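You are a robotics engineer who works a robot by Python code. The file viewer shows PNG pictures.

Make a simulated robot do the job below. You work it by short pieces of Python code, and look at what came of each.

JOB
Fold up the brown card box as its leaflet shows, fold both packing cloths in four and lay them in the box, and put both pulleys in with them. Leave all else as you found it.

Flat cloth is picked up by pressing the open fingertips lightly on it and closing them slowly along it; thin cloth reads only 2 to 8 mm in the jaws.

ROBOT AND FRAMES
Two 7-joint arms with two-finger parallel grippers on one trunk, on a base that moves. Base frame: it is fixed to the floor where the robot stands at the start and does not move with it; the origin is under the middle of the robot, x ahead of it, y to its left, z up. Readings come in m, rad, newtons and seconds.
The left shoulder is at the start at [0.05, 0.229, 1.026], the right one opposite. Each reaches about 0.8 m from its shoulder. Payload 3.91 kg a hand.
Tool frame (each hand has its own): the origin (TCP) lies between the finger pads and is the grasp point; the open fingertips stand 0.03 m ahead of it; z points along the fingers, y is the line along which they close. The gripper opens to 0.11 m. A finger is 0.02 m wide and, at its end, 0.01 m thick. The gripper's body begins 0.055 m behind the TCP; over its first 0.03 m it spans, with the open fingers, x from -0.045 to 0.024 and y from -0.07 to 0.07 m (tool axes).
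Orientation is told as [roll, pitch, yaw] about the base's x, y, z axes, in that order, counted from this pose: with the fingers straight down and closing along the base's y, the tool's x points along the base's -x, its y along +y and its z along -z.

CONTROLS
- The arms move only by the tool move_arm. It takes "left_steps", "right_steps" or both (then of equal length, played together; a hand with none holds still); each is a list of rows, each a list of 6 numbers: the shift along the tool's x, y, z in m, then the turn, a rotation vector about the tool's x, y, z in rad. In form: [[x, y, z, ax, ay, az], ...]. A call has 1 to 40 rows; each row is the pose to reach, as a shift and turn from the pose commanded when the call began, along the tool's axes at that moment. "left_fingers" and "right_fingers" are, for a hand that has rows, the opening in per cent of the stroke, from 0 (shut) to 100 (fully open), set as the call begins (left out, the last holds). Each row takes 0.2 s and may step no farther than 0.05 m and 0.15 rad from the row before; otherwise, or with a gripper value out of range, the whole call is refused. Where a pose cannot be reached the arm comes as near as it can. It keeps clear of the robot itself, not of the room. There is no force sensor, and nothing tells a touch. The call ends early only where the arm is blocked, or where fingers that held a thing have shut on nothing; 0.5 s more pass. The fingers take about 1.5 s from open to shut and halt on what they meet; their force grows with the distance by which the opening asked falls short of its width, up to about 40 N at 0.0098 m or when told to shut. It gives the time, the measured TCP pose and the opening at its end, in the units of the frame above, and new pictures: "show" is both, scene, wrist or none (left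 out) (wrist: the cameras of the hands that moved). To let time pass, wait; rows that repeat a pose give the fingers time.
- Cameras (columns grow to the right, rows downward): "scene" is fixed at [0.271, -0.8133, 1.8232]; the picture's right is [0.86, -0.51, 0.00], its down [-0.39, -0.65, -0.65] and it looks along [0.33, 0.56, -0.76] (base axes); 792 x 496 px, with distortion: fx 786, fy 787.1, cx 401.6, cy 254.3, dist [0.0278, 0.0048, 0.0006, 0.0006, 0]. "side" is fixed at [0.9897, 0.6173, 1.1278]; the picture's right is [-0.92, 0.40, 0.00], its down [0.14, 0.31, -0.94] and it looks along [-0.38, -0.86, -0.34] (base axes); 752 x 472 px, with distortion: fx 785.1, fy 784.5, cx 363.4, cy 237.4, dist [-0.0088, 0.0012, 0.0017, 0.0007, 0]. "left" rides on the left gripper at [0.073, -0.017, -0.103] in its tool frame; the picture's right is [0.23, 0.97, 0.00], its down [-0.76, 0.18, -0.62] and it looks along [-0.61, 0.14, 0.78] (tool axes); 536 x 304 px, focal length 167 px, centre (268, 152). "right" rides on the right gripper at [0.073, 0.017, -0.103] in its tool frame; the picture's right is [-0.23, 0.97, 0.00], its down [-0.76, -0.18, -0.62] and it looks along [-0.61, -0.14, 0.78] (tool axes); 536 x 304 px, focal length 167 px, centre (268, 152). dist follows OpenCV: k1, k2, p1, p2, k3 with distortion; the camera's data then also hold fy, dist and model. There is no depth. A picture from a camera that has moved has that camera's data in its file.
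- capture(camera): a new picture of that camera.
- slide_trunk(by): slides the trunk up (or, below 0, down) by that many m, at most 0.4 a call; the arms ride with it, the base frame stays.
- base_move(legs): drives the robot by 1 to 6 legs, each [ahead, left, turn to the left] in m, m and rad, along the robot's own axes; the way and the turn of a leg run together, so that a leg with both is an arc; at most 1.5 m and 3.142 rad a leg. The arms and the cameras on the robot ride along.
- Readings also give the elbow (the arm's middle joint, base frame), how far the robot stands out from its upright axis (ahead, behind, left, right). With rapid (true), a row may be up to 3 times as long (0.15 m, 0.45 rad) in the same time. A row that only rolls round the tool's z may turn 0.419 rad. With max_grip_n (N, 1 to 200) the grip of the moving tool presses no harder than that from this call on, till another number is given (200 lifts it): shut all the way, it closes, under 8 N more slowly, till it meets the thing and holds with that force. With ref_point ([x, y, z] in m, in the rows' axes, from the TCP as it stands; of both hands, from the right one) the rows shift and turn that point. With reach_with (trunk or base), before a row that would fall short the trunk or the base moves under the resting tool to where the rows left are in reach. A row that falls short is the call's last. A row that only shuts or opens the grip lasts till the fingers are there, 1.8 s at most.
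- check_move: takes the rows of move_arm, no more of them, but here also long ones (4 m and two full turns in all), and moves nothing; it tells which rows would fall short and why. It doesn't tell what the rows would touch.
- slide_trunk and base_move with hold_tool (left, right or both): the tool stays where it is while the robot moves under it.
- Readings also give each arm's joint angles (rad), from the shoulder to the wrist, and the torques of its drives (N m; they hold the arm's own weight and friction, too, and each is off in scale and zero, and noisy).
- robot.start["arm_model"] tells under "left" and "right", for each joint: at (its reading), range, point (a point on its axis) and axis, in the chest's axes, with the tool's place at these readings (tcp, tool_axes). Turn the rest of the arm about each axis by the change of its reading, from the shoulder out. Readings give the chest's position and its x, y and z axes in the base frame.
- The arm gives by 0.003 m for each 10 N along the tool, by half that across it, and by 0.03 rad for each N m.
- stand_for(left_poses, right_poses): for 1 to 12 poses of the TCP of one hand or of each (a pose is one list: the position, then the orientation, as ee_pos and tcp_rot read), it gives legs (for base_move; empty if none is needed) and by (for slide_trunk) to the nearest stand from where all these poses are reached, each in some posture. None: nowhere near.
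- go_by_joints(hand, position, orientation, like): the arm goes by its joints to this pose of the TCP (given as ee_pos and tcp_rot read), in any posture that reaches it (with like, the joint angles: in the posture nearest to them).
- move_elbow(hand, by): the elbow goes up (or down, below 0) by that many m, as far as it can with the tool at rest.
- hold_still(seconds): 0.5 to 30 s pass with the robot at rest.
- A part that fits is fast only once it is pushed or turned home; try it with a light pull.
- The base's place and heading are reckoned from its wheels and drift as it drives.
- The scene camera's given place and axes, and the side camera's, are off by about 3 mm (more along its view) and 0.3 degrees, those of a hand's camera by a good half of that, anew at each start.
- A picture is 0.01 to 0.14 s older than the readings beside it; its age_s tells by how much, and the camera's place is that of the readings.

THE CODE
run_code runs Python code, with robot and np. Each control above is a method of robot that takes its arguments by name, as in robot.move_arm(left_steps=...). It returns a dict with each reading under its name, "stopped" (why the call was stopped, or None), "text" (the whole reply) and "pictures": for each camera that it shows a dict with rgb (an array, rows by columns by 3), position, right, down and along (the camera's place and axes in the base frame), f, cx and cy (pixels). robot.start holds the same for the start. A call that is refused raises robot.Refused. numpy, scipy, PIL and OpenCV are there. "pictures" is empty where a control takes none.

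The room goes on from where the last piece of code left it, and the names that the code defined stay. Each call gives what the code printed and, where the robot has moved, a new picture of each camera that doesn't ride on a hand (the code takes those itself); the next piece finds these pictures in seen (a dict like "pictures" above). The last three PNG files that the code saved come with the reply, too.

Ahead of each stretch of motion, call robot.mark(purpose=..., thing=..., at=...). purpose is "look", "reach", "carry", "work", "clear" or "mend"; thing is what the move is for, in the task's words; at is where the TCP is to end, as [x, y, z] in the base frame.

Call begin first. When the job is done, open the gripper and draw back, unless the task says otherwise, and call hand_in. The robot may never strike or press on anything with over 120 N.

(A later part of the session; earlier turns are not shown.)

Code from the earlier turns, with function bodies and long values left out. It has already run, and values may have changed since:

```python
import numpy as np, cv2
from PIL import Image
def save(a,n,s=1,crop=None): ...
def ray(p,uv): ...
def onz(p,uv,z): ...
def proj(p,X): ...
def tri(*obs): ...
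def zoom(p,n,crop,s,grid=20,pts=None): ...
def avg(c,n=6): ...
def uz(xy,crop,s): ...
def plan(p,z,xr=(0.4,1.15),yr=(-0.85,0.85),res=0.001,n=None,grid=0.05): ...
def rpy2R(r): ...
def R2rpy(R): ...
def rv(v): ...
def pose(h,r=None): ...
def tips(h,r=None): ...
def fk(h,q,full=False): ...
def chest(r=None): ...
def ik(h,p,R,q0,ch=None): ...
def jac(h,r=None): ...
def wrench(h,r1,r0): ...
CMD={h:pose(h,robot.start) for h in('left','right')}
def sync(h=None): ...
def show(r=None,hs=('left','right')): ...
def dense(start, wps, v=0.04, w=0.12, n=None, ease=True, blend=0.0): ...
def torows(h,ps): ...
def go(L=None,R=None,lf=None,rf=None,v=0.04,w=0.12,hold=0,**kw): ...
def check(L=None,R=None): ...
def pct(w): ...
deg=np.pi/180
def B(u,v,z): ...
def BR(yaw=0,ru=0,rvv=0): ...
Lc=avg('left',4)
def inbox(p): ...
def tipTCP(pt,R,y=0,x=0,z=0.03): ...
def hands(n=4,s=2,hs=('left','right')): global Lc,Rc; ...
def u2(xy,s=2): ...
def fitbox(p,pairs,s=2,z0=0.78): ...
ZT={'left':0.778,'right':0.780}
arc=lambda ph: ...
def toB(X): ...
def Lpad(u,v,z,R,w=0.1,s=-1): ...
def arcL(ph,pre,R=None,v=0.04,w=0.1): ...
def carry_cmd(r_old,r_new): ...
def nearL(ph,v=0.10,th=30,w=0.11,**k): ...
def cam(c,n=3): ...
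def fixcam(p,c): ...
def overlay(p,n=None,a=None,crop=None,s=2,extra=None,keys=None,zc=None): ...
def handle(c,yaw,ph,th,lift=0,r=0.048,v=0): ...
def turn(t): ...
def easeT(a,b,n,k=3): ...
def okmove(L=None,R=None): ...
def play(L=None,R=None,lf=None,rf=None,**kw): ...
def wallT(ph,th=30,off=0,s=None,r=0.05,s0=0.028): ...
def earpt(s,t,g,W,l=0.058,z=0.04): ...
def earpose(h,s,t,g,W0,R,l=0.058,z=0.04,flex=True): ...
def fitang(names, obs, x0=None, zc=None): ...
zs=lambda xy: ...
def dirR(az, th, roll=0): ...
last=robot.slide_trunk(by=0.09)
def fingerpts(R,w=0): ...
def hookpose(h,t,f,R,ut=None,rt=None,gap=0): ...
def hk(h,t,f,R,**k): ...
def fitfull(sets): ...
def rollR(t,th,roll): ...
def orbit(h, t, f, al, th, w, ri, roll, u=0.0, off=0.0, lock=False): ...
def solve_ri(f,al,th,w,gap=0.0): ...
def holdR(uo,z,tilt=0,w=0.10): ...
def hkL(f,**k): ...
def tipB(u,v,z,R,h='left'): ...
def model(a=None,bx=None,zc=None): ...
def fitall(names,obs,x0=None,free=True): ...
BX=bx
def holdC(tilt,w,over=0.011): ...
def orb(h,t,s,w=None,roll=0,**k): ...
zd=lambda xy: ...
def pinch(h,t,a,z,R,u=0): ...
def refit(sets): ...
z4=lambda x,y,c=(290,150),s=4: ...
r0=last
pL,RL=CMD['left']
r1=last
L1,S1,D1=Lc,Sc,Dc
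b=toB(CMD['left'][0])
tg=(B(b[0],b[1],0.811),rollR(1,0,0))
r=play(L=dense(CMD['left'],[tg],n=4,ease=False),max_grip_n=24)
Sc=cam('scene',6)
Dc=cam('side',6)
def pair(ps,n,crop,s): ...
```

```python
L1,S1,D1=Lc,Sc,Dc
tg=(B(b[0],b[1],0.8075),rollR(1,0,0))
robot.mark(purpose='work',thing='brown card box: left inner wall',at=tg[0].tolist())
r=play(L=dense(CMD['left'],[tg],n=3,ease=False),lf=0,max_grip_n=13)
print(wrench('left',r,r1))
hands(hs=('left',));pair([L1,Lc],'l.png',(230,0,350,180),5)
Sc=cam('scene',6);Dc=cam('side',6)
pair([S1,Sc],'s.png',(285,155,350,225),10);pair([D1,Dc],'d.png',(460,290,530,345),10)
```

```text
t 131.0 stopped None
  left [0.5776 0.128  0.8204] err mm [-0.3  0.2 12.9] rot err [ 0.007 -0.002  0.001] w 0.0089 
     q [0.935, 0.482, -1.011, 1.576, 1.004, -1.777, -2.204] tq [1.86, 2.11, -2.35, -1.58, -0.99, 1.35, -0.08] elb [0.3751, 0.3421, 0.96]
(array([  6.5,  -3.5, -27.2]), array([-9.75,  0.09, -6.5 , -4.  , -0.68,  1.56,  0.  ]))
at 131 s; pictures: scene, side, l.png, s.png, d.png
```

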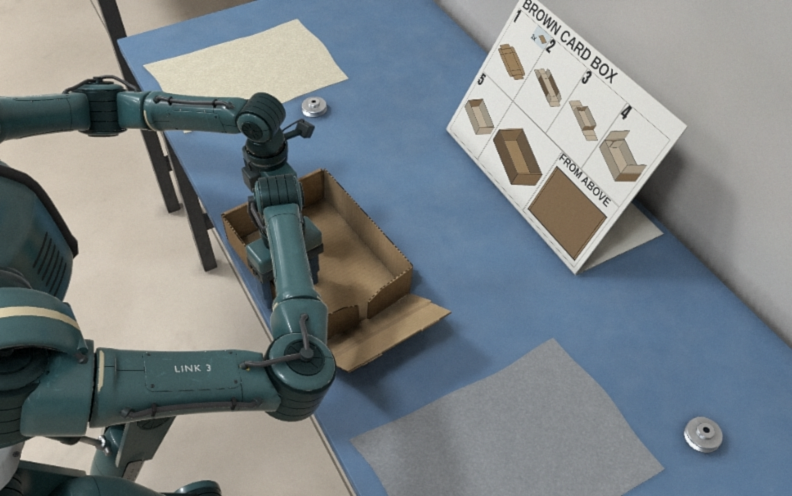

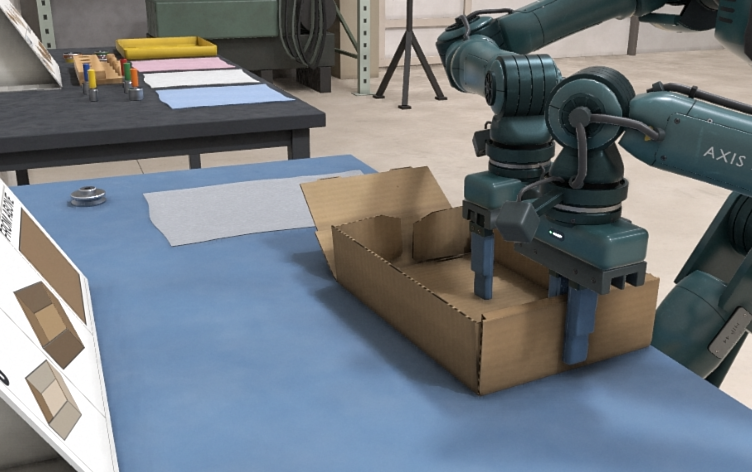

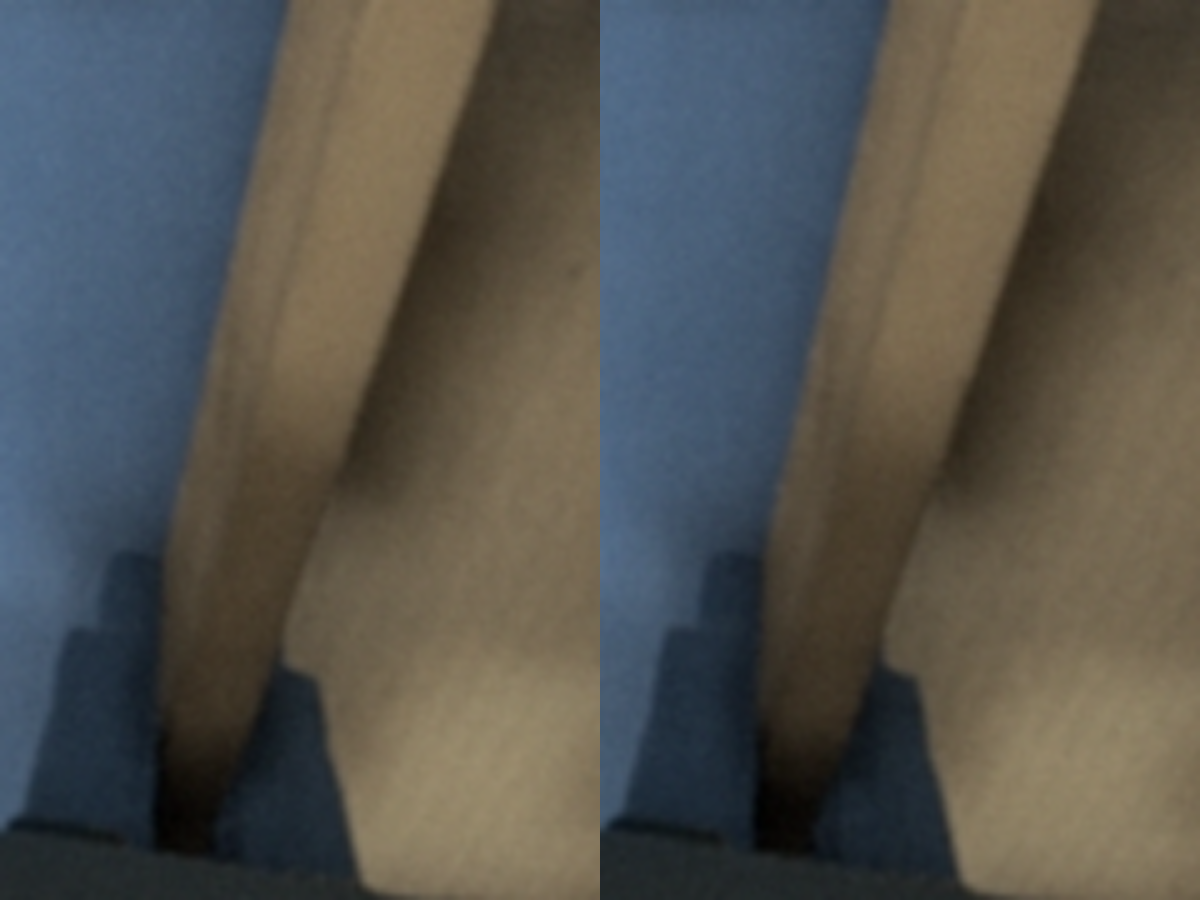

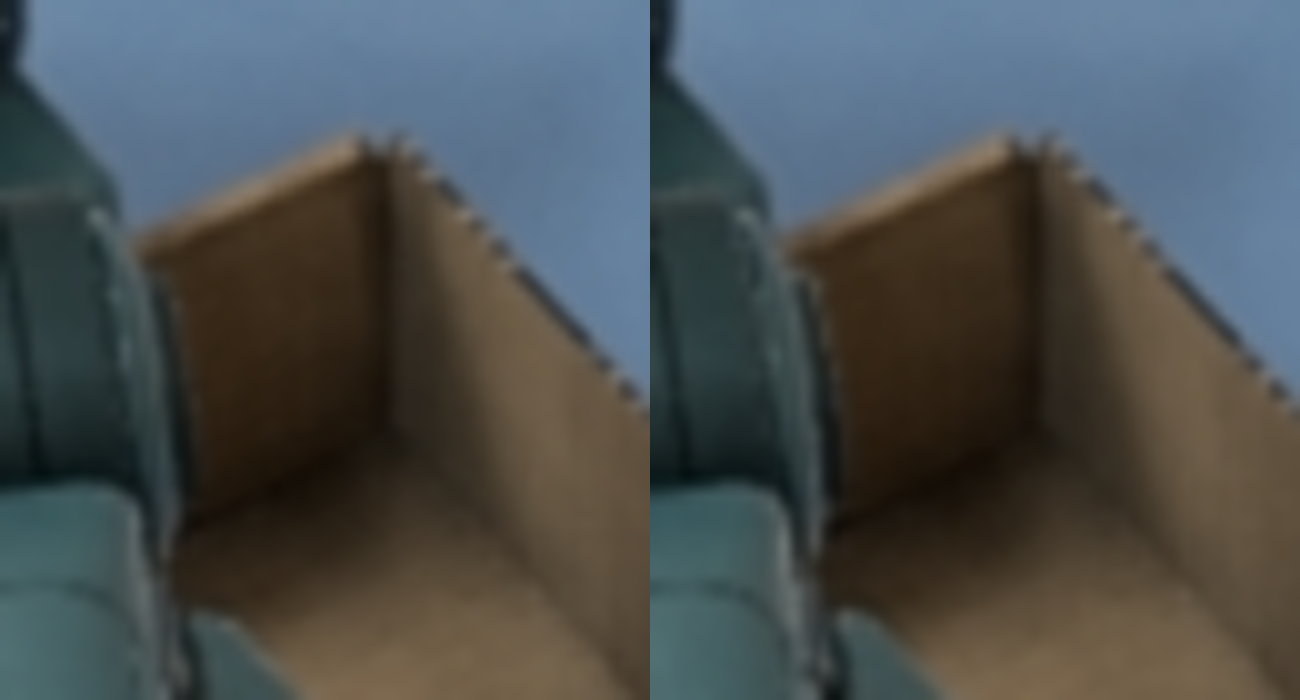

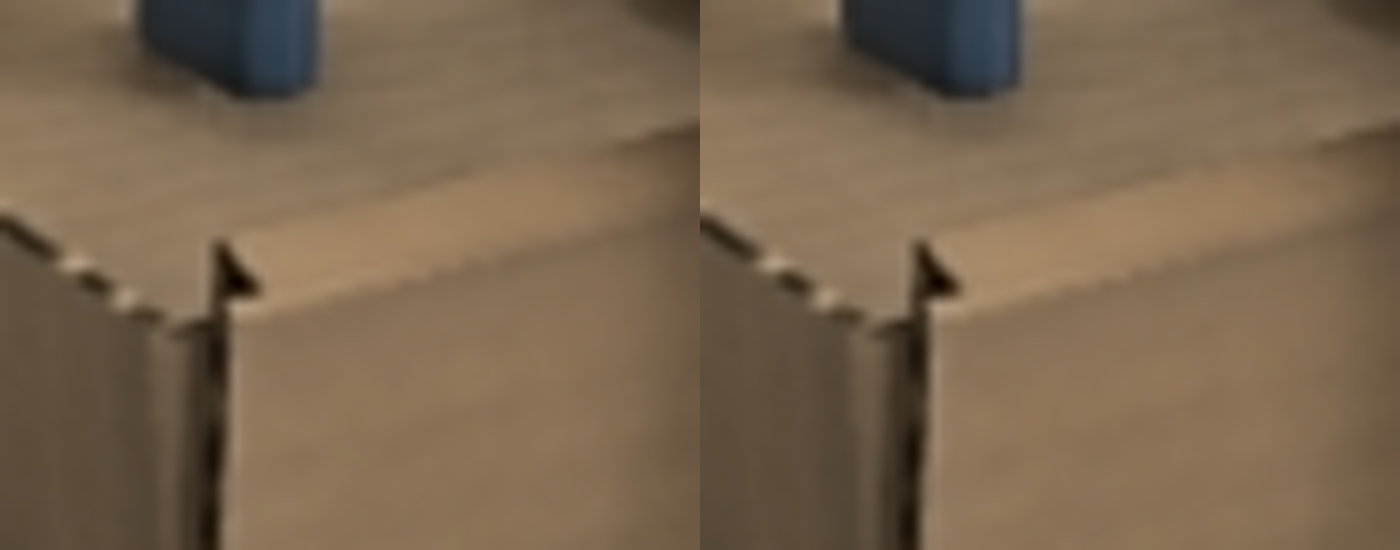

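```python
L1,S1,D1=Lc,Sc,Dc
tg=(B(b[0],b[1]-0.002,0.8125),rollR(1,0,0))
robot.mark(purpose='work',thing='brown card box: left inner wall',at=tg[0].tolist())
r=play(L=dense(CMD['left'],[tg],n=2,ease=False),lf=pct(0.015))
print(wrench('left',r,r1))
hands(hs=('left',));pair([L1,Lc],'l.png',(230,0,350,180),5)
Sc=cam('scene',6);Dc=cam('side',6)
pair([S1,Sc],'s.png',(285,155,350,225),10);pair([D1,Dc],'d.png',(460,290,530,345),10)
```

```text
t 132.0 stopped None
  left [0.5776 0.1261 0.8105] err mm [-0.4  0.3 -2. ] rot err [0.007 0.    0.001] w 0.0152 
     q [0.923, 0.48, -1.019, 1.573, 0.991, -1.759, -2.203] tq [11.93, 1.96, 4.97, 3.65, -0.18, -0.13, -0.05] elb [0.3739, 0.341, 0.956]
(array([-2.4,  0.1,  3.3]), array([ 0.32, -0.06,  0.82,  1.23,  0.13,  0.08,  0.03]))
at 132 s; pictures: scene, side, l.png, s.png, d.png
```

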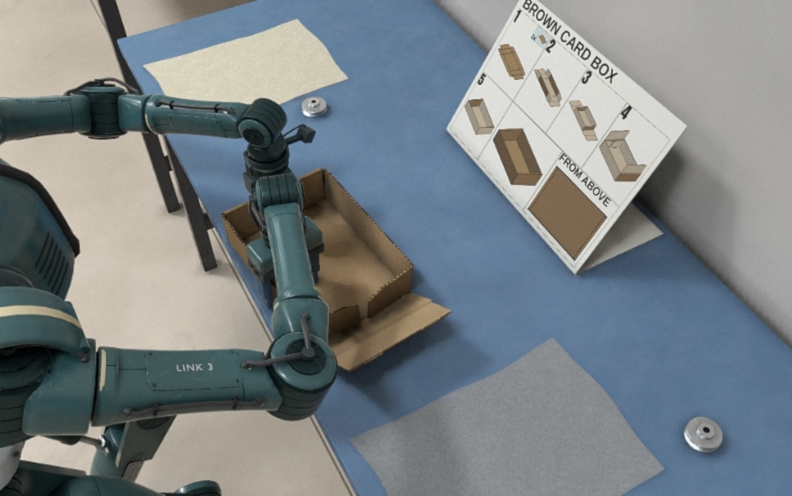

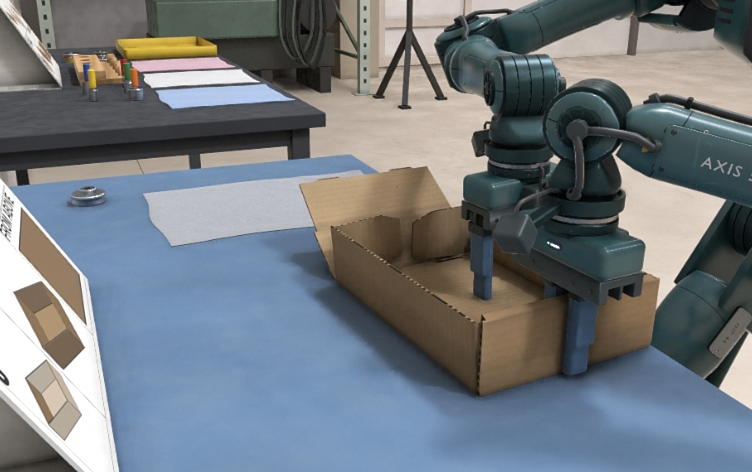

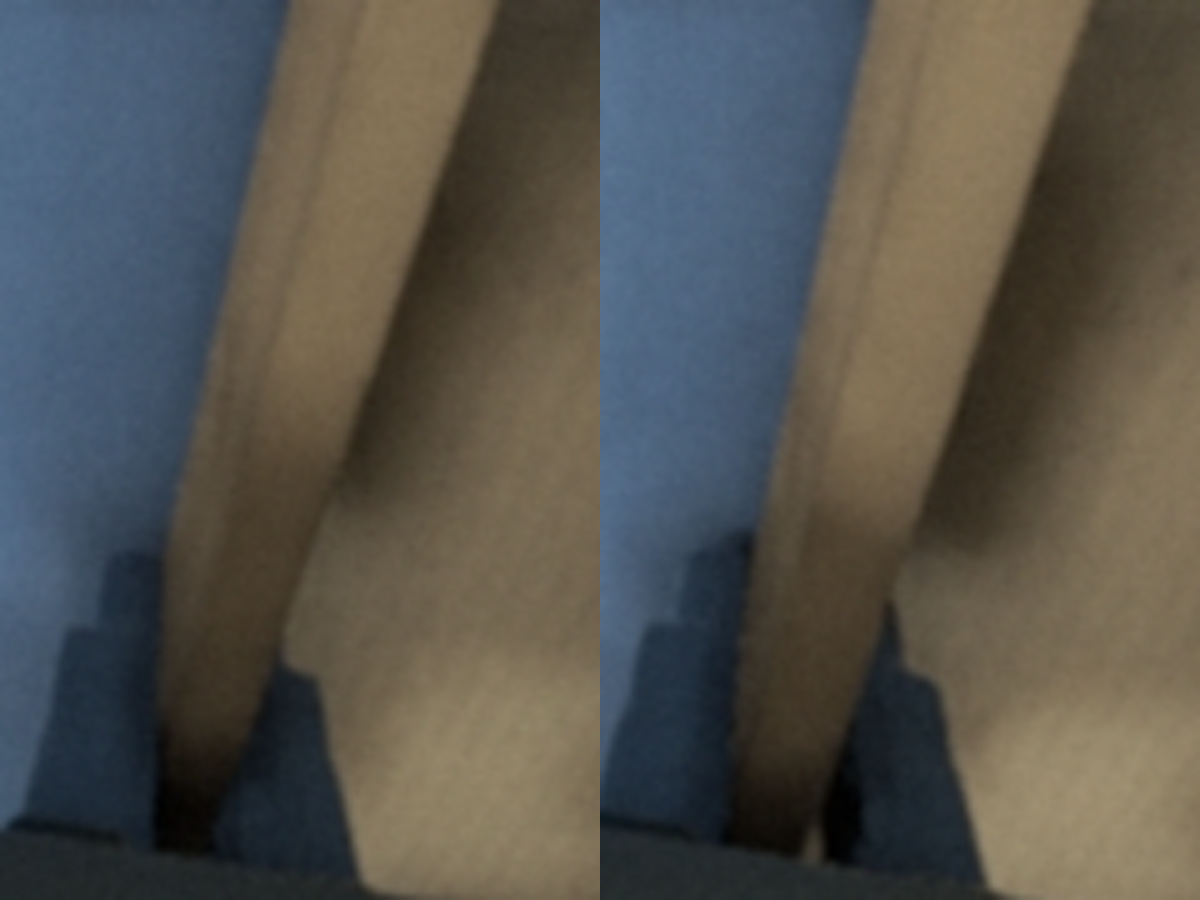

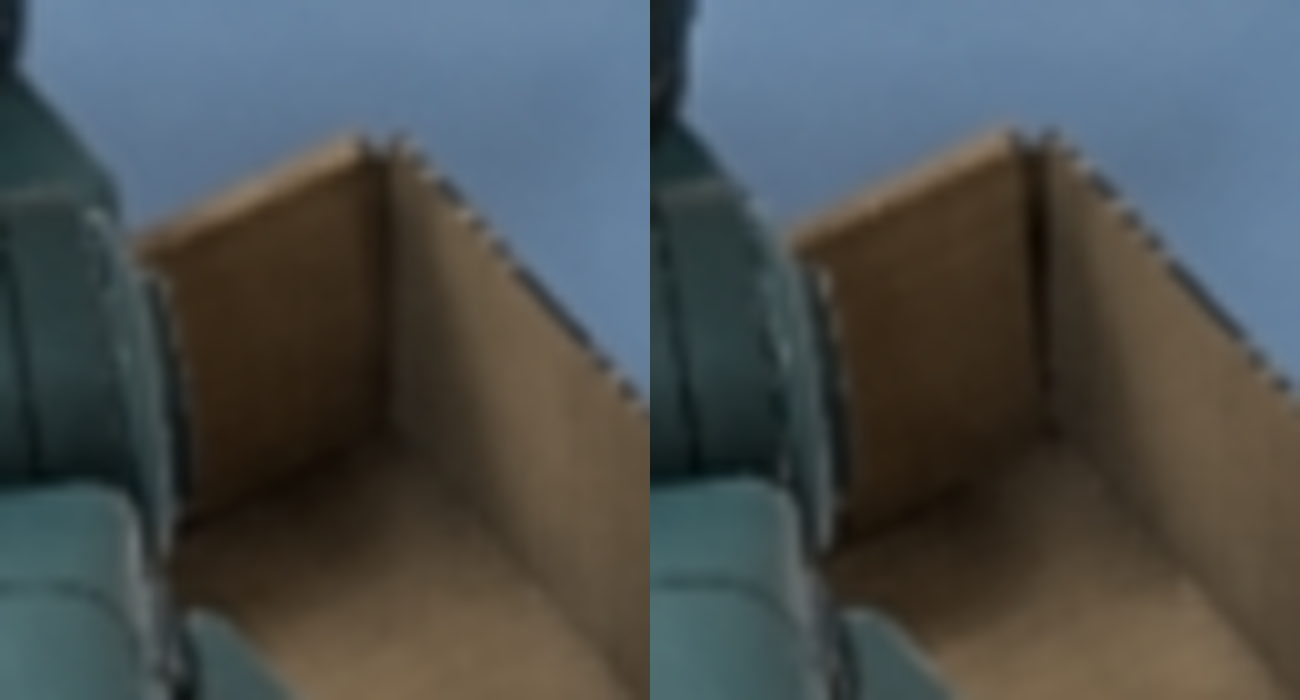

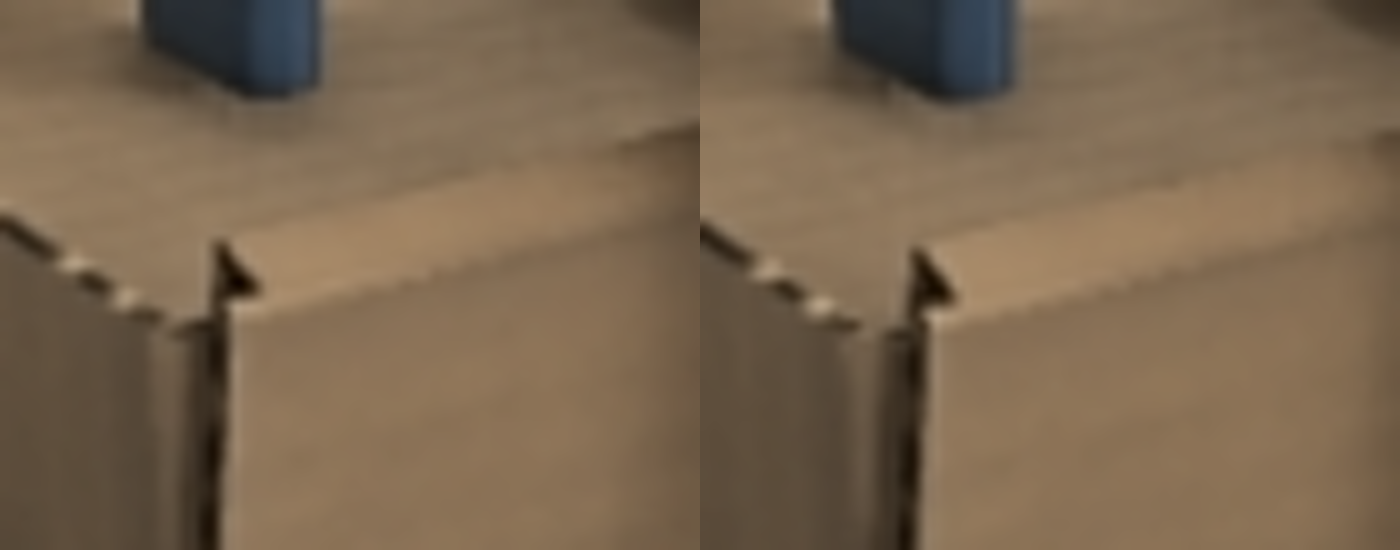

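```python
def boxpts(h,xr,yr,zr):
    p,R=pose(h);return np.array([p+R@np.array([x,y,z]) for x in xr for y in yr for z in zr])
def wire(p,n,crop,s,boxes):
    im=cv2.resize(np.ascontiguousarray(p['rgb'][crop[1]:crop[3],crop[0]:crop[2]]),None,fx=s,fy=s,interpolation=cv2.INTER_CUBIC)
    im=(255*(im/255.)**0.7).astype(np.uint8)
    for P,c in boxes:
        q=(proj(p,P)-crop[:2]+.5)*s-.5
        for i in range(8):
            for k in(1,2,4):
                if not i&k: cv2.line(im,tuple(q[i].round().astype(int)),tuple(q[i|k].round().astype(int)),c,1,cv2.LINE_AA)
    Image.fromarray(im).save(n)
bx_=[(boxpts('left',(-.024,.024),(-.07,.07),(-.055,-.075)),(255,0,0)),(boxpts('left',(-.045,-.024),(-.02,.02),(-.085,-.115)),(0,255,0))]
wire(Sc,'s.png',(220,120,330,240),9,bx_);wire(Dc,'d.png',(480,170,680,390),5,bx_)
```

```text
at 132 s; pictures: s.png, d.png
```

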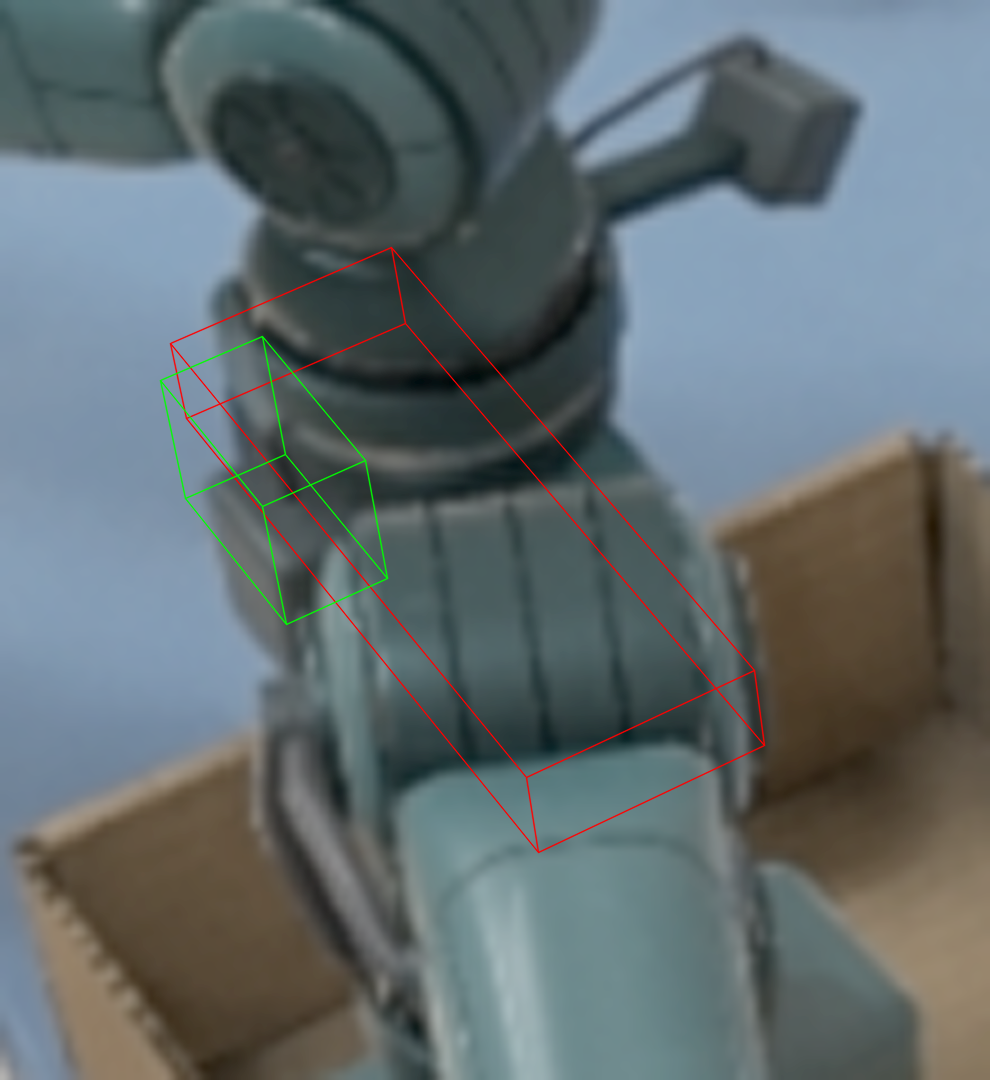

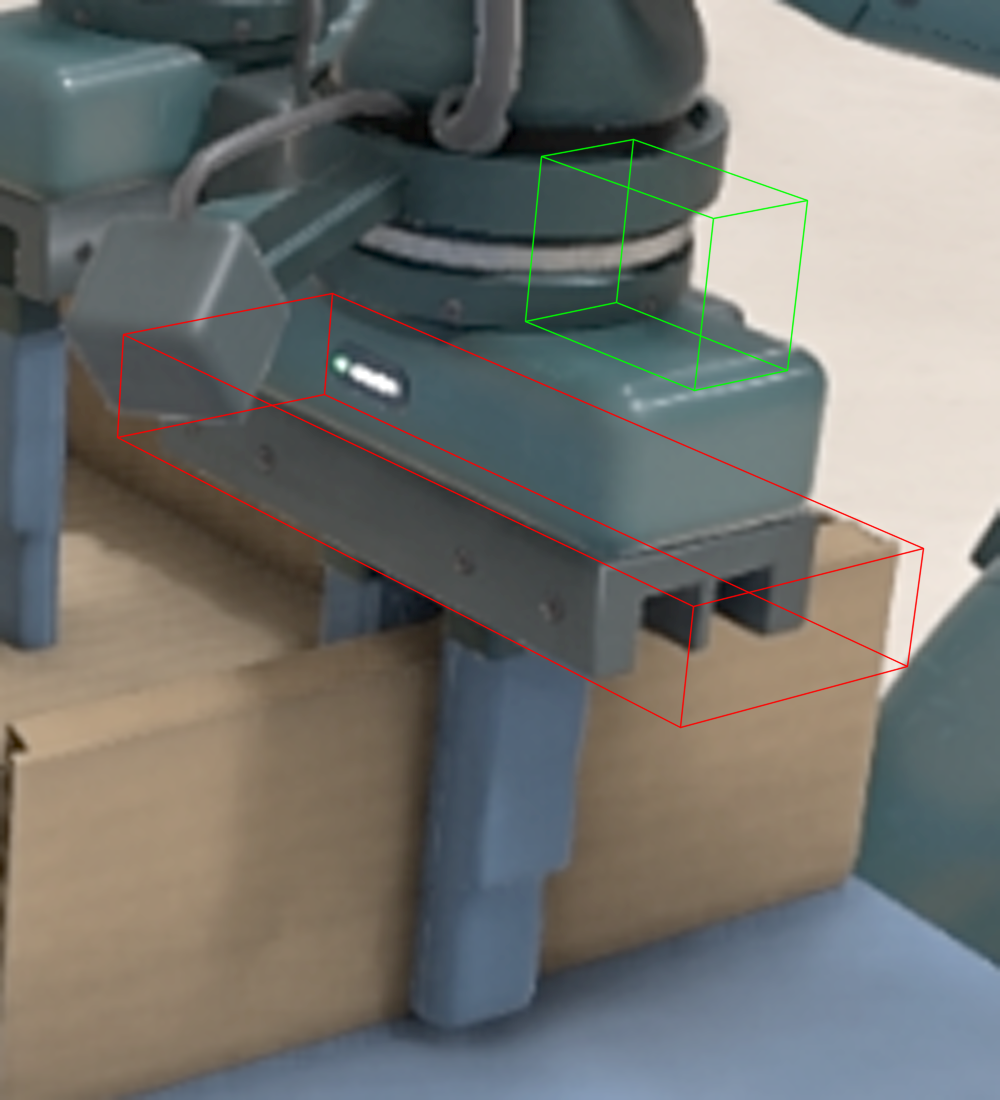

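```python
BX['c']=BX['c']+rv([0,0,BX['yaw']])@np.array([0,0.0064,0])
def edge_cols(p,rows,c0,c1,chan=lambda a:a[...,2].astype(float)-a[...,0]):
    o=[]
    for y in rows:
        g=chan(p['rgb'])[max(0,y-1):y+2,c0:c1].mean(0);d=np.abs(np.diff(g));k=d.argmax();w=d[max(0,k-2):k+3];o.append((c0+max(0,k-2)+.5+(w*np.arange(len(w))).sum()/w.sum(),y))
    return np.array(o)
for P in (L1,Lc):
  for z in (.779,.847):
    q=edge_cols(P,range(2,100,12),245,300);X=np.array([toB(onz(P,k,z)) for k in q]);f=np.polyfit(X[:,0],X[:,1],1);print('outer',z,np.degrees(f[0]).round(2),f[1].round(4))
  q=edge_cols(P,range(2,90,10),290,340,chan=lambda a:a[...,0].astype(float));X=np.array([toB(onz(P,k,.850)) for k in q]);f=np.polyfit(X[:,0],X[:,1],1);print('inner',np.degrees(f[0]).round(2),f[1].round(4))
overlay(Dc,'d.png',{'L':90,'Li':178,'F':85,'LF':90,'LN':90},(290,150,700,420),4)
overlay(Sc,'s.png',{'L':90,'Li':178,'F':85,'LF':90,'LN':90},(200,150,470,390),5)
def palm(h,t,ut,zc,th,ph,v=0.1342,yaw=180):
    # slanted pinch: tip centre at u=ut, lowest tip corner zc above the floor
    R=BR(yaw,t*ph,-th);return (tipTCP(B(ut,t*v,ZT[h]+0.0025+zc+0.01*np.sin(th*deg)),R),R)
sync('left')
print(okmove(L=dense(CMD['left'],[palm('left',1,.045,.013,33,2)],0.02,0.1)))
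```

```text
outer 0.779 0.22 0.1398
outer 0.847 0.22 0.144
inner 0.05 0.1309
outer 0.779 0.25 0.1405
outer 0.847 0.25 0.1439
inner 0.37 0.1317
(True, 'every row is in reach')
at 132 s; pictures: scene, side, d.png, s.png
```

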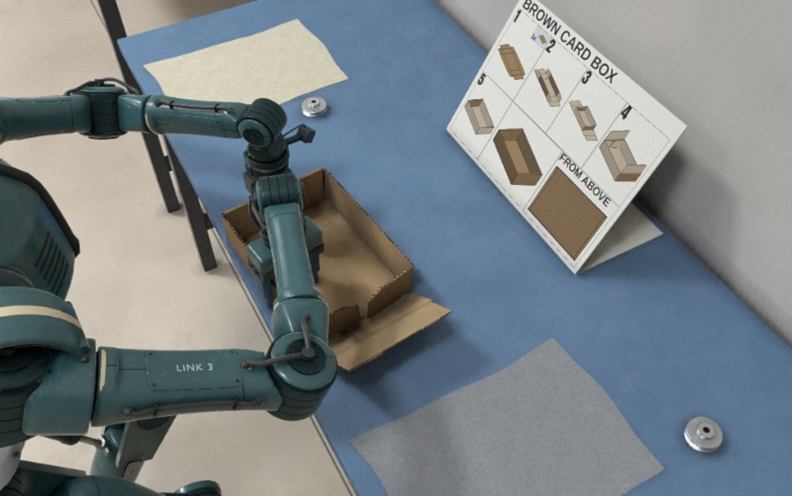

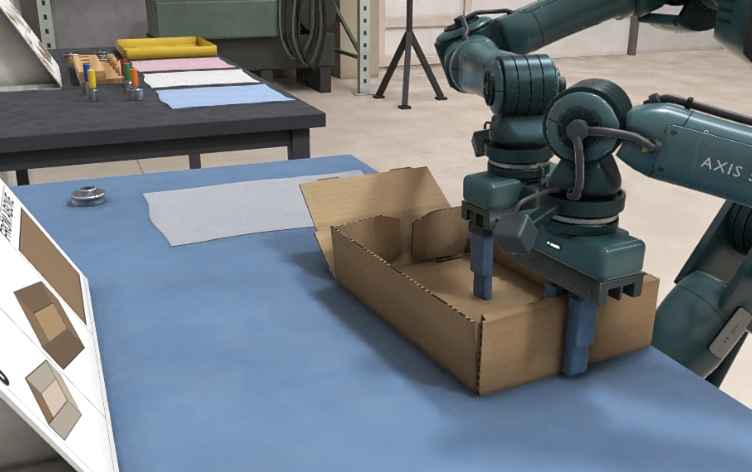

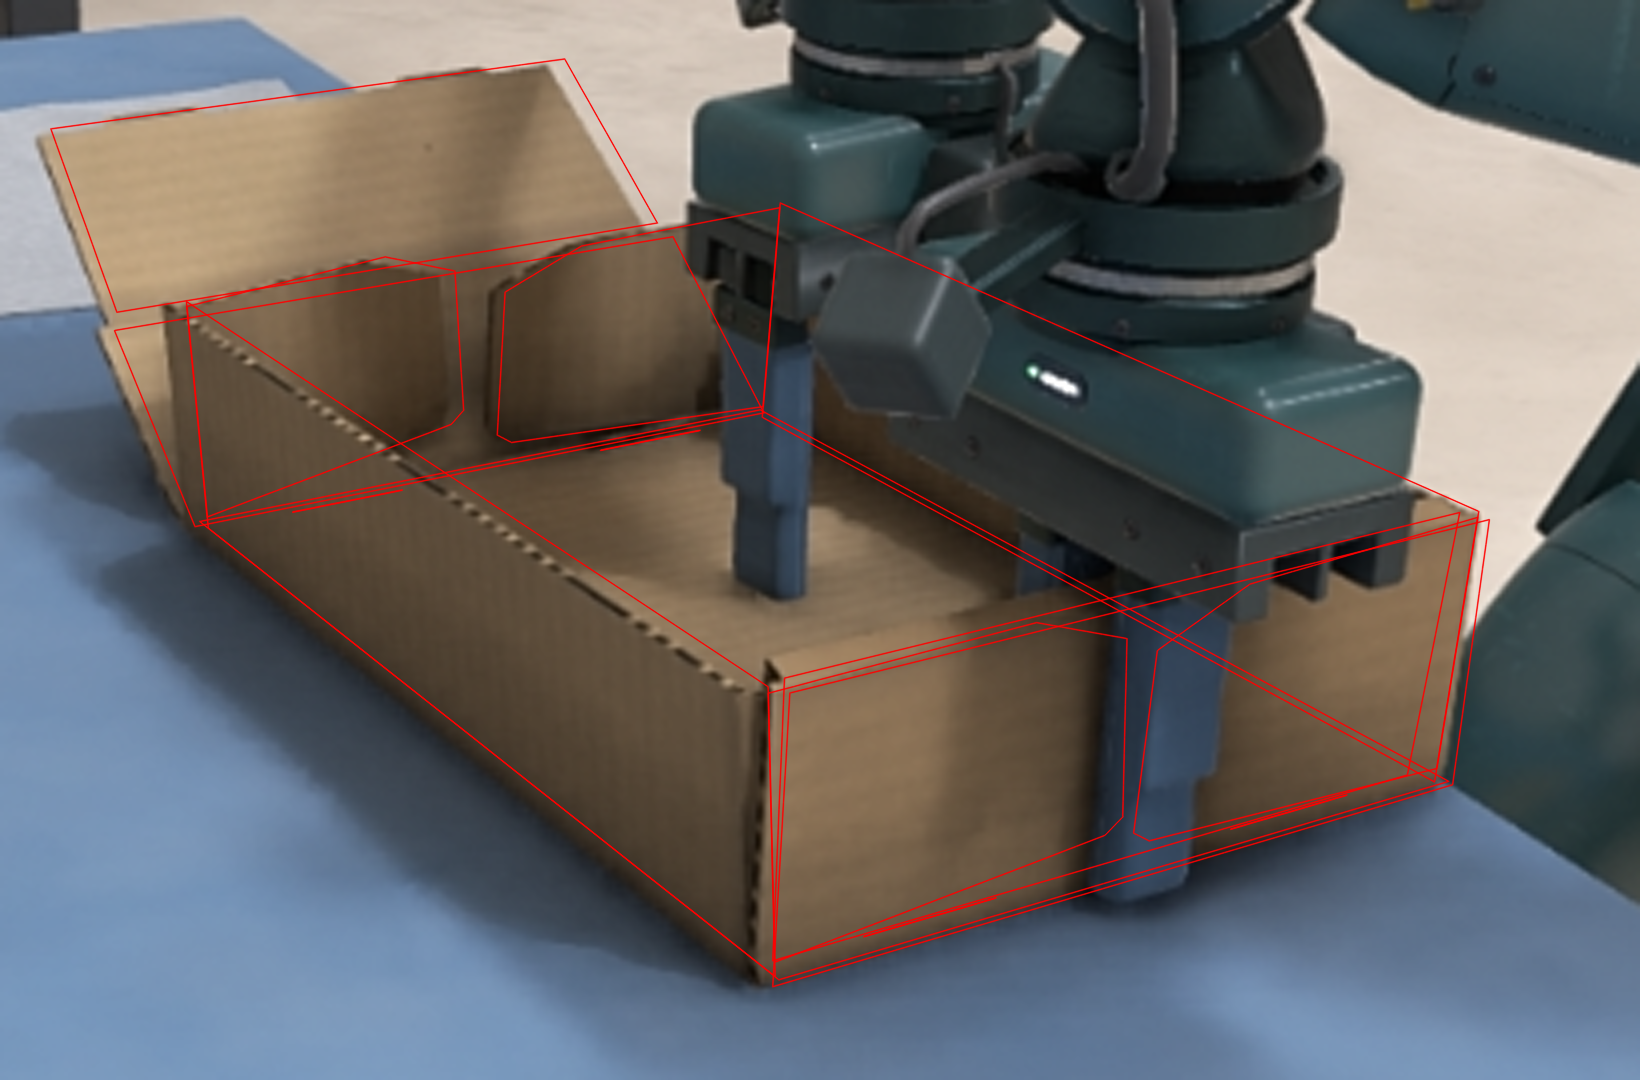

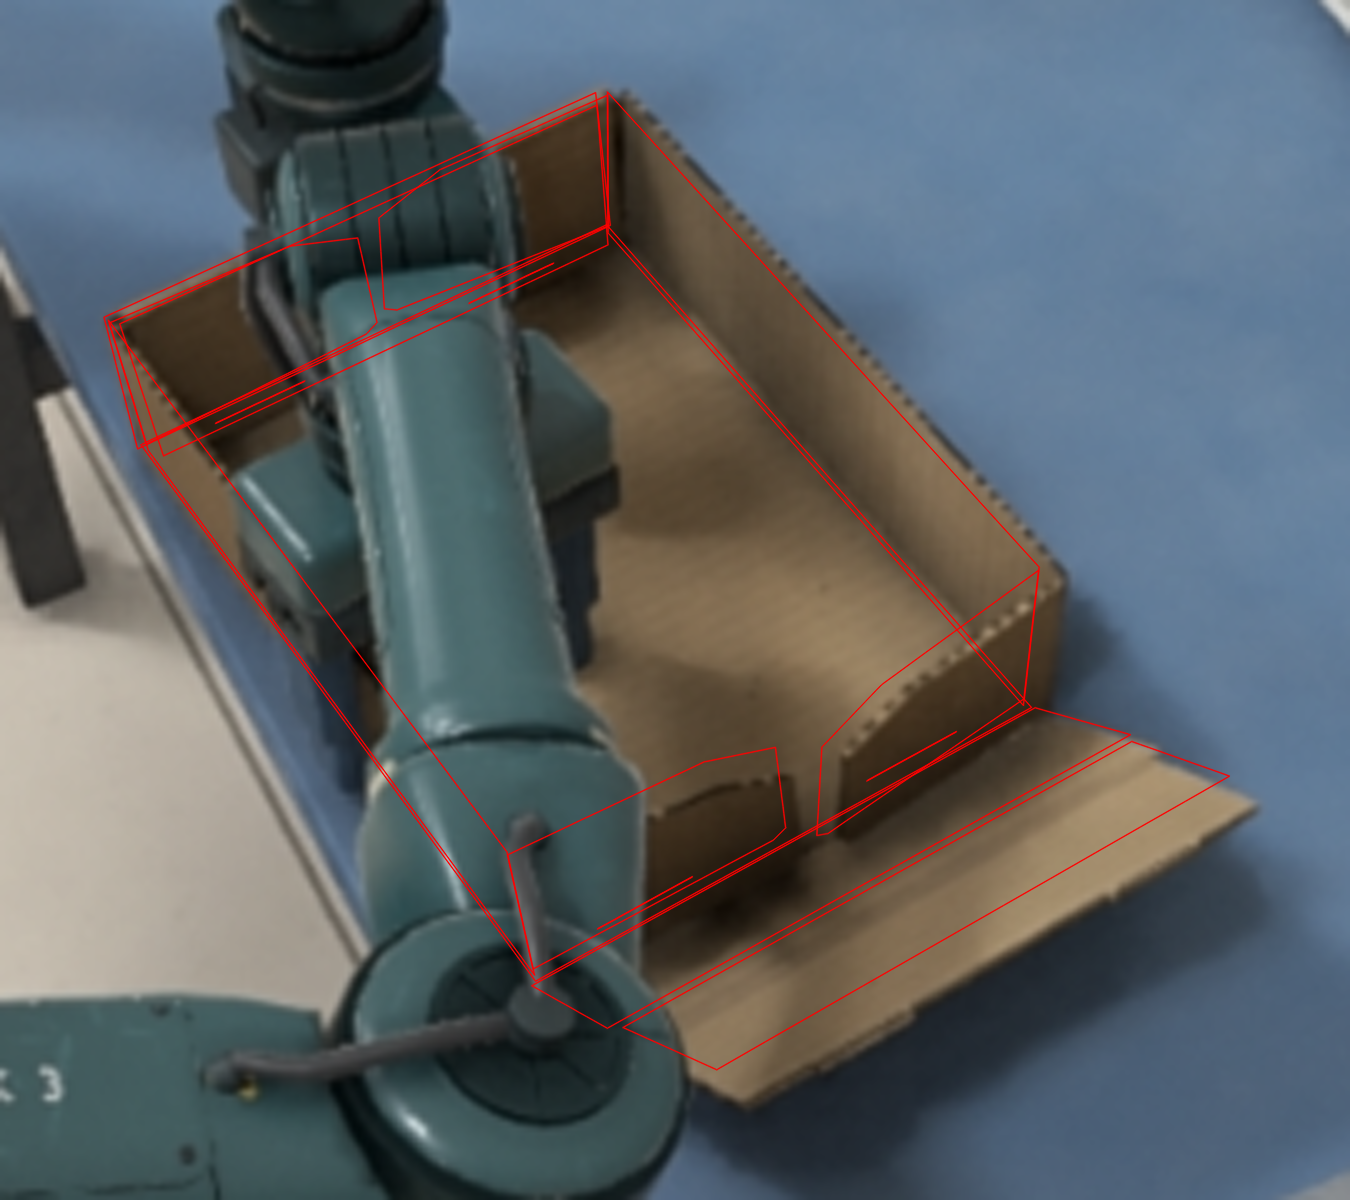

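```python
BX['yaw']+=0.2*deg
pR,RR=CMD['right'];hold=(pR+[0,0,-0.011],RR)
rows=[palm('left',1,.002+.043*s,.002+.012*s,33*s,2*s,v=0.1322) for s in (0,.06,.18,.34,.52,.7,.85,.95,1)]
robot.mark(purpose='work',thing='brown card box: left inner wall',at=rows[-1][0].tolist())
r=play(L=rows,R=dense(CMD['right'],[hold],n=2,ease=False));r2=r
hands(hs=('left',))
Sc=cam('scene',4);Dc=cam('side',4);zoom(Sc,'s.png',(200,140,430,390),4,grid=20);zoom(Dc,'d.png',(420,200,740,420),5)
```

```text
t 134.4 stopped None
  left [0.6036 0.1273 0.8267] err mm [-0.7  0.3  1.6] rot err [-0.009 -0.003 -0.007] w 0.0152 
     q [0.857, 0.599, -1.127, 1.869, 0.483, -1.497, -2.018] tq [10.72, 1.79, 5.29, 2.92, -0.59, 0.26, -0.01] elb [0.3482, 0.3729, 0.9501]
  right [ 0.5256 -0.0368  0.8137] err mm [0.6 0.4 9.4] rot err [ 0.004 -0.029 -0.004] w 0.0751 
     q [1.159, 0.307, -1.422, 1.614, -1.955, 1.604, 2.737] tq [5.15, -0.53, -0.17, -0.53, 0.26, -0.58, -0.15] elb [0.4239, -0.3189, 1.0002]
at 134 s; pictures: scene, side, l.png, s.png, d.png
```

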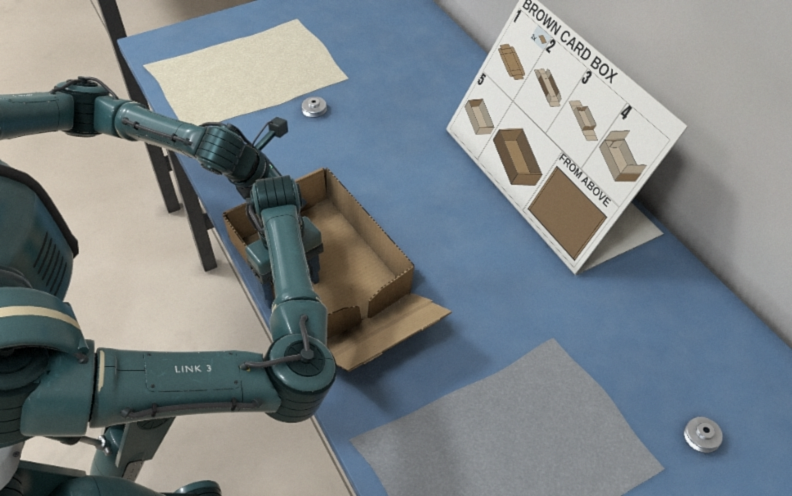

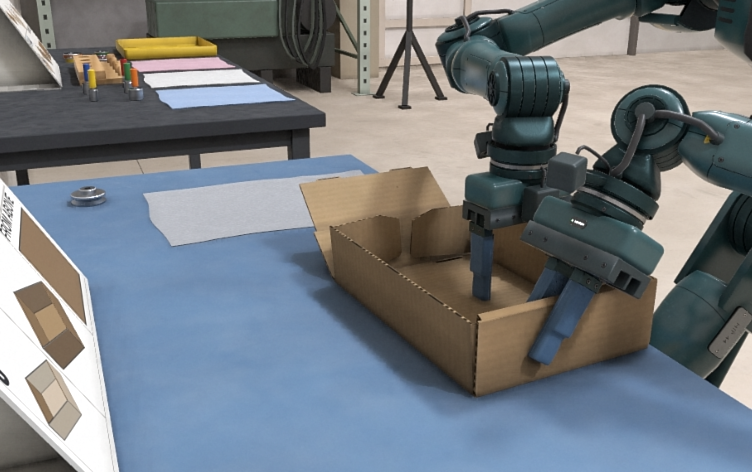

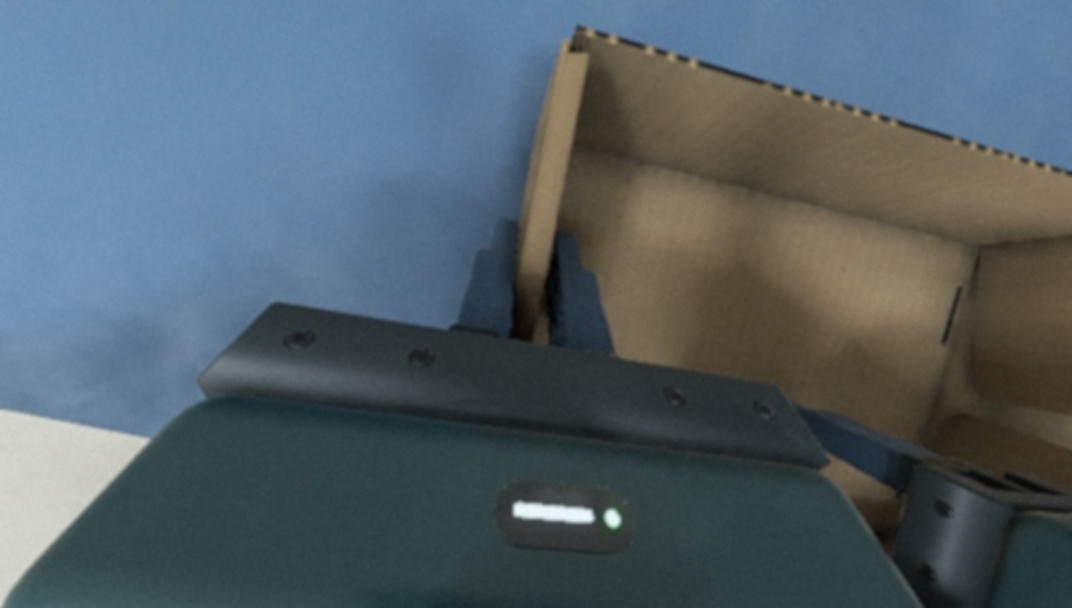

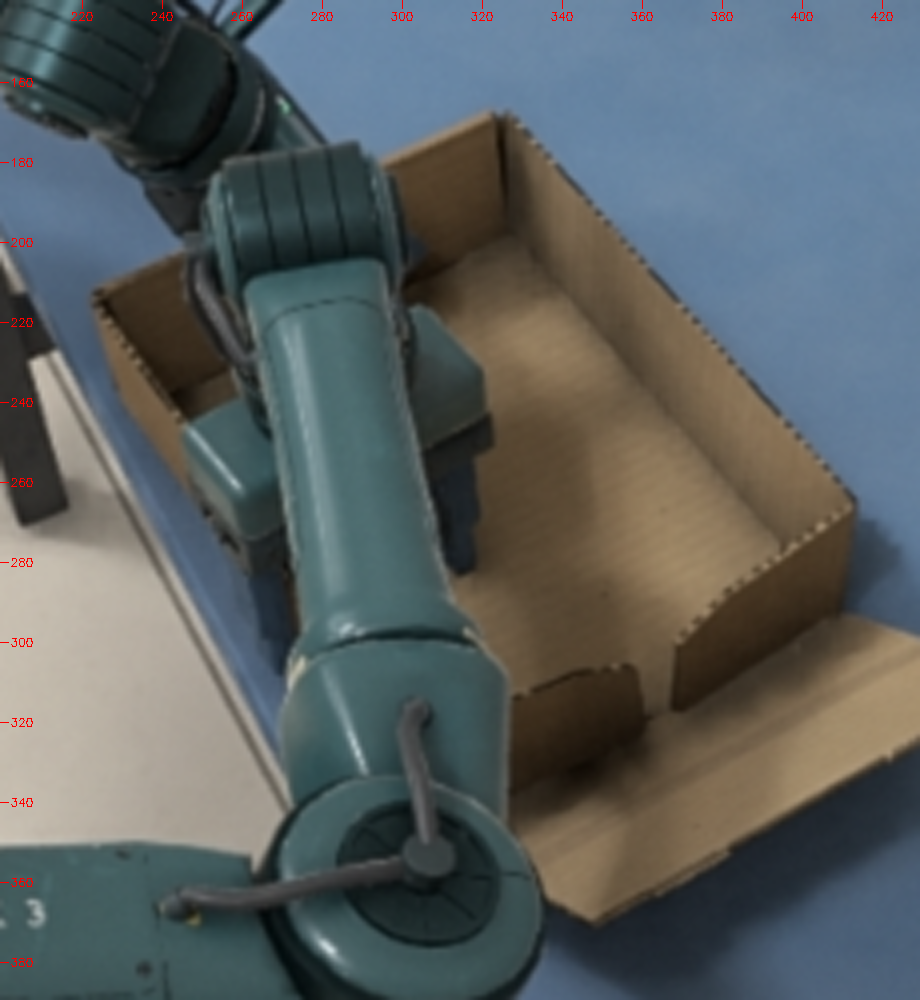

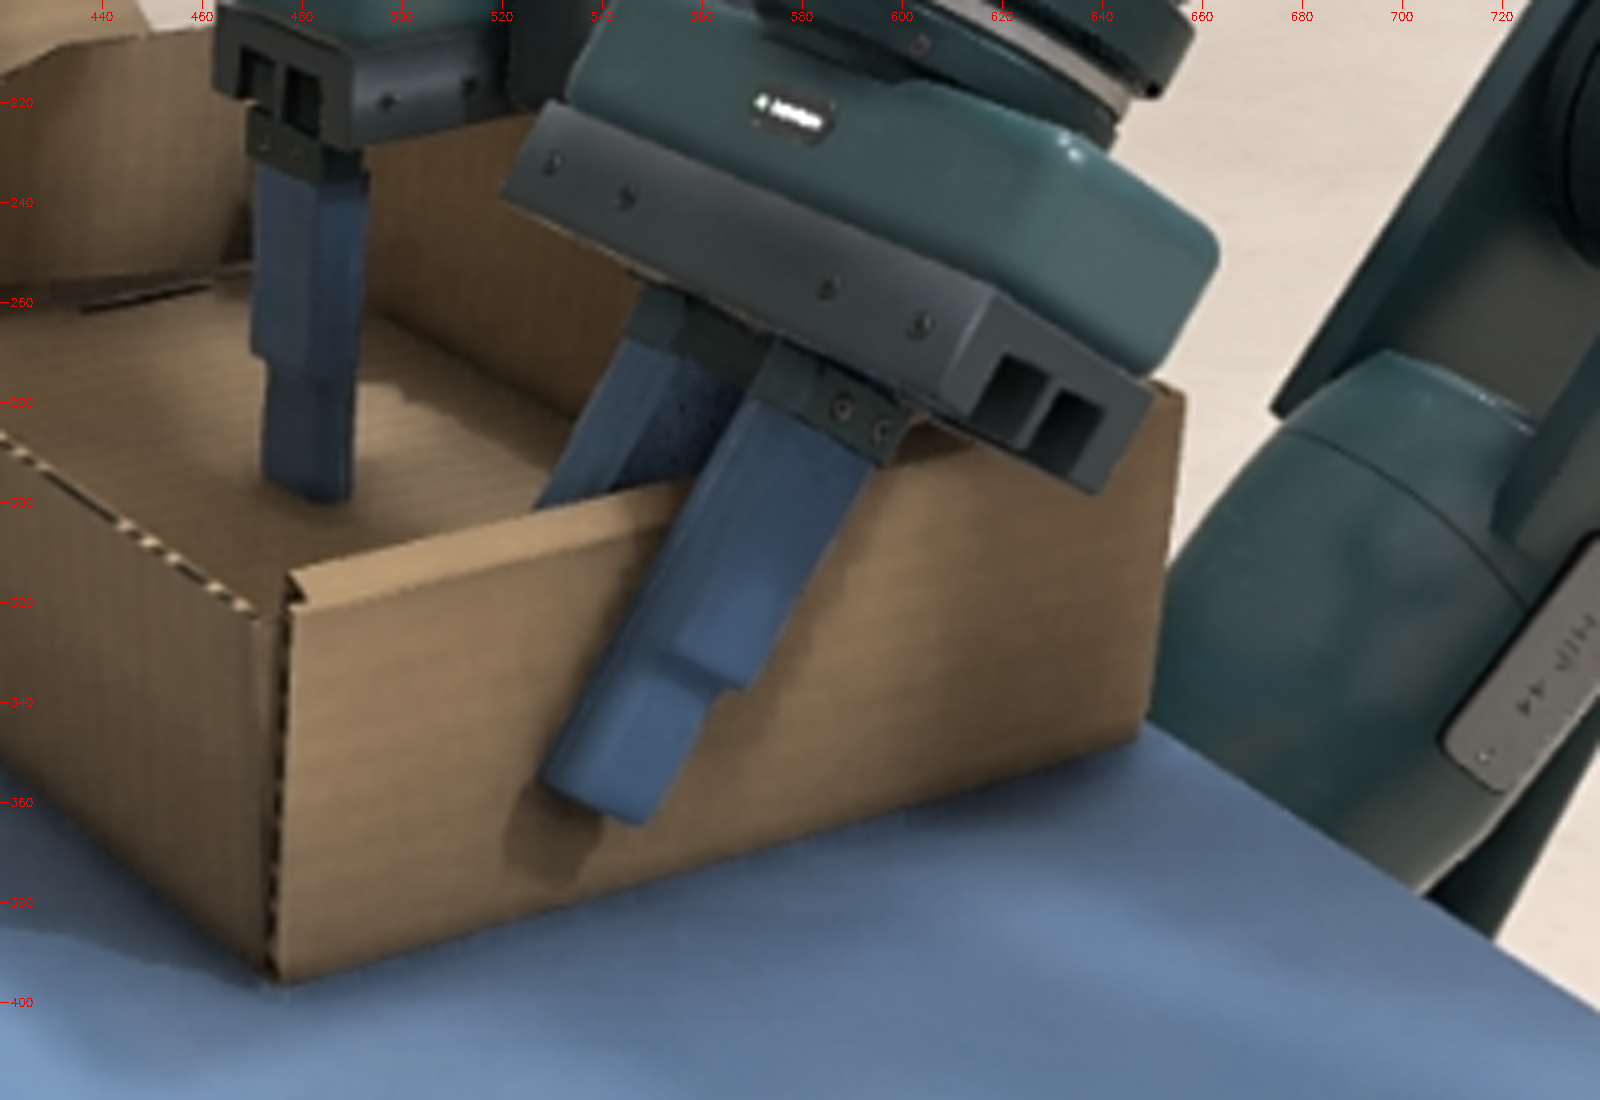

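```python
L1,S1,D1=Lc,Sc,Dc
p1=palm('left',1,.045,.014,33,2,v=0.1352)
robot.mark(purpose='work',thing='brown card box: left inner wall',at=p1[0].tolist())
r=play(L=[p1,p1],lf=pct(0.0065),max_grip_n=20)
print(wrench('left',r,r2));r3=r
def palmh(h,r=None):
    p,R=pose(h,r);return round(float((p+R@np.array([-.045,0,-.056]))[2]),4),round(float((p+R@np.array([-.023,0,-.055]))[2]),4),round(float((p+R@np.array([-.01,0,.03]))[2]),4)
print(palmh('left',r2),palmh('left'))
if r['left_gripper_width']<0.0115:
    p2=palm('left',1,.045,.004,35,2,v=0.1352)
    r=play(L=dense(CMD['left'],[p2],n=4,ease=False))
    print(wrench('left',r,r2),palmh('left'))
hands(hs=('left',));pair([L1,Lc],'l.png',(230,0,350,180),5)
Sc=cam('scene',6);Dc=cam('side',6)
pair([S1,Sc],'s.png',(285,155,350,225),10);pair([D1,Dc],'d.png',(460,290,530,345),10)
```

```text
t 134.8 stopped None
  left [0.6035 0.1301 0.8267] err mm [-0.6  0.1  1.6] rot err [-0.011 -0.001 -0.01 ] w 0.0092 
     q [0.853, 0.607, -1.124, 1.873, 0.49, -1.491, -2.023] tq [10.26, 2.46, 5.4, 3.14, -0.66, -0.18, 0.01] elb [0.347, 0.3762, 0.951]
(array([-2.6,  1.7,  1.1]), array([-0.46,  0.67,  0.11,  0.22, -0.07, -0.44,  0.02]))
(0.849, 0.8602, 0.7961) (0.8491, 0.8603, 0.7961)
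t 135.8 stopped None
  left [0.6036 0.1301 0.8263] err mm [ 0.4  0.2 11.5] rot err [-0.018  0.01  -0.006] w 0.0092 
     q [0.845, 0.611, -1.127, 1.878, 0.463, -1.475, -2.009] tq [3.18, 1.95, -0.92, 0.05, 0.66, -0.28, 0.03] elb [0.3452, 0.377, 0.9502]
(array([  0.4,  -1.6, -17.2]), array([-7.54,  0.16, -6.21, -2.87,  1.25, -0.54,  0.04])) (0.8471, 0.8587, 0.7959)
at 136 s; pictures: scene, side, l.png, s.png, d.png
```

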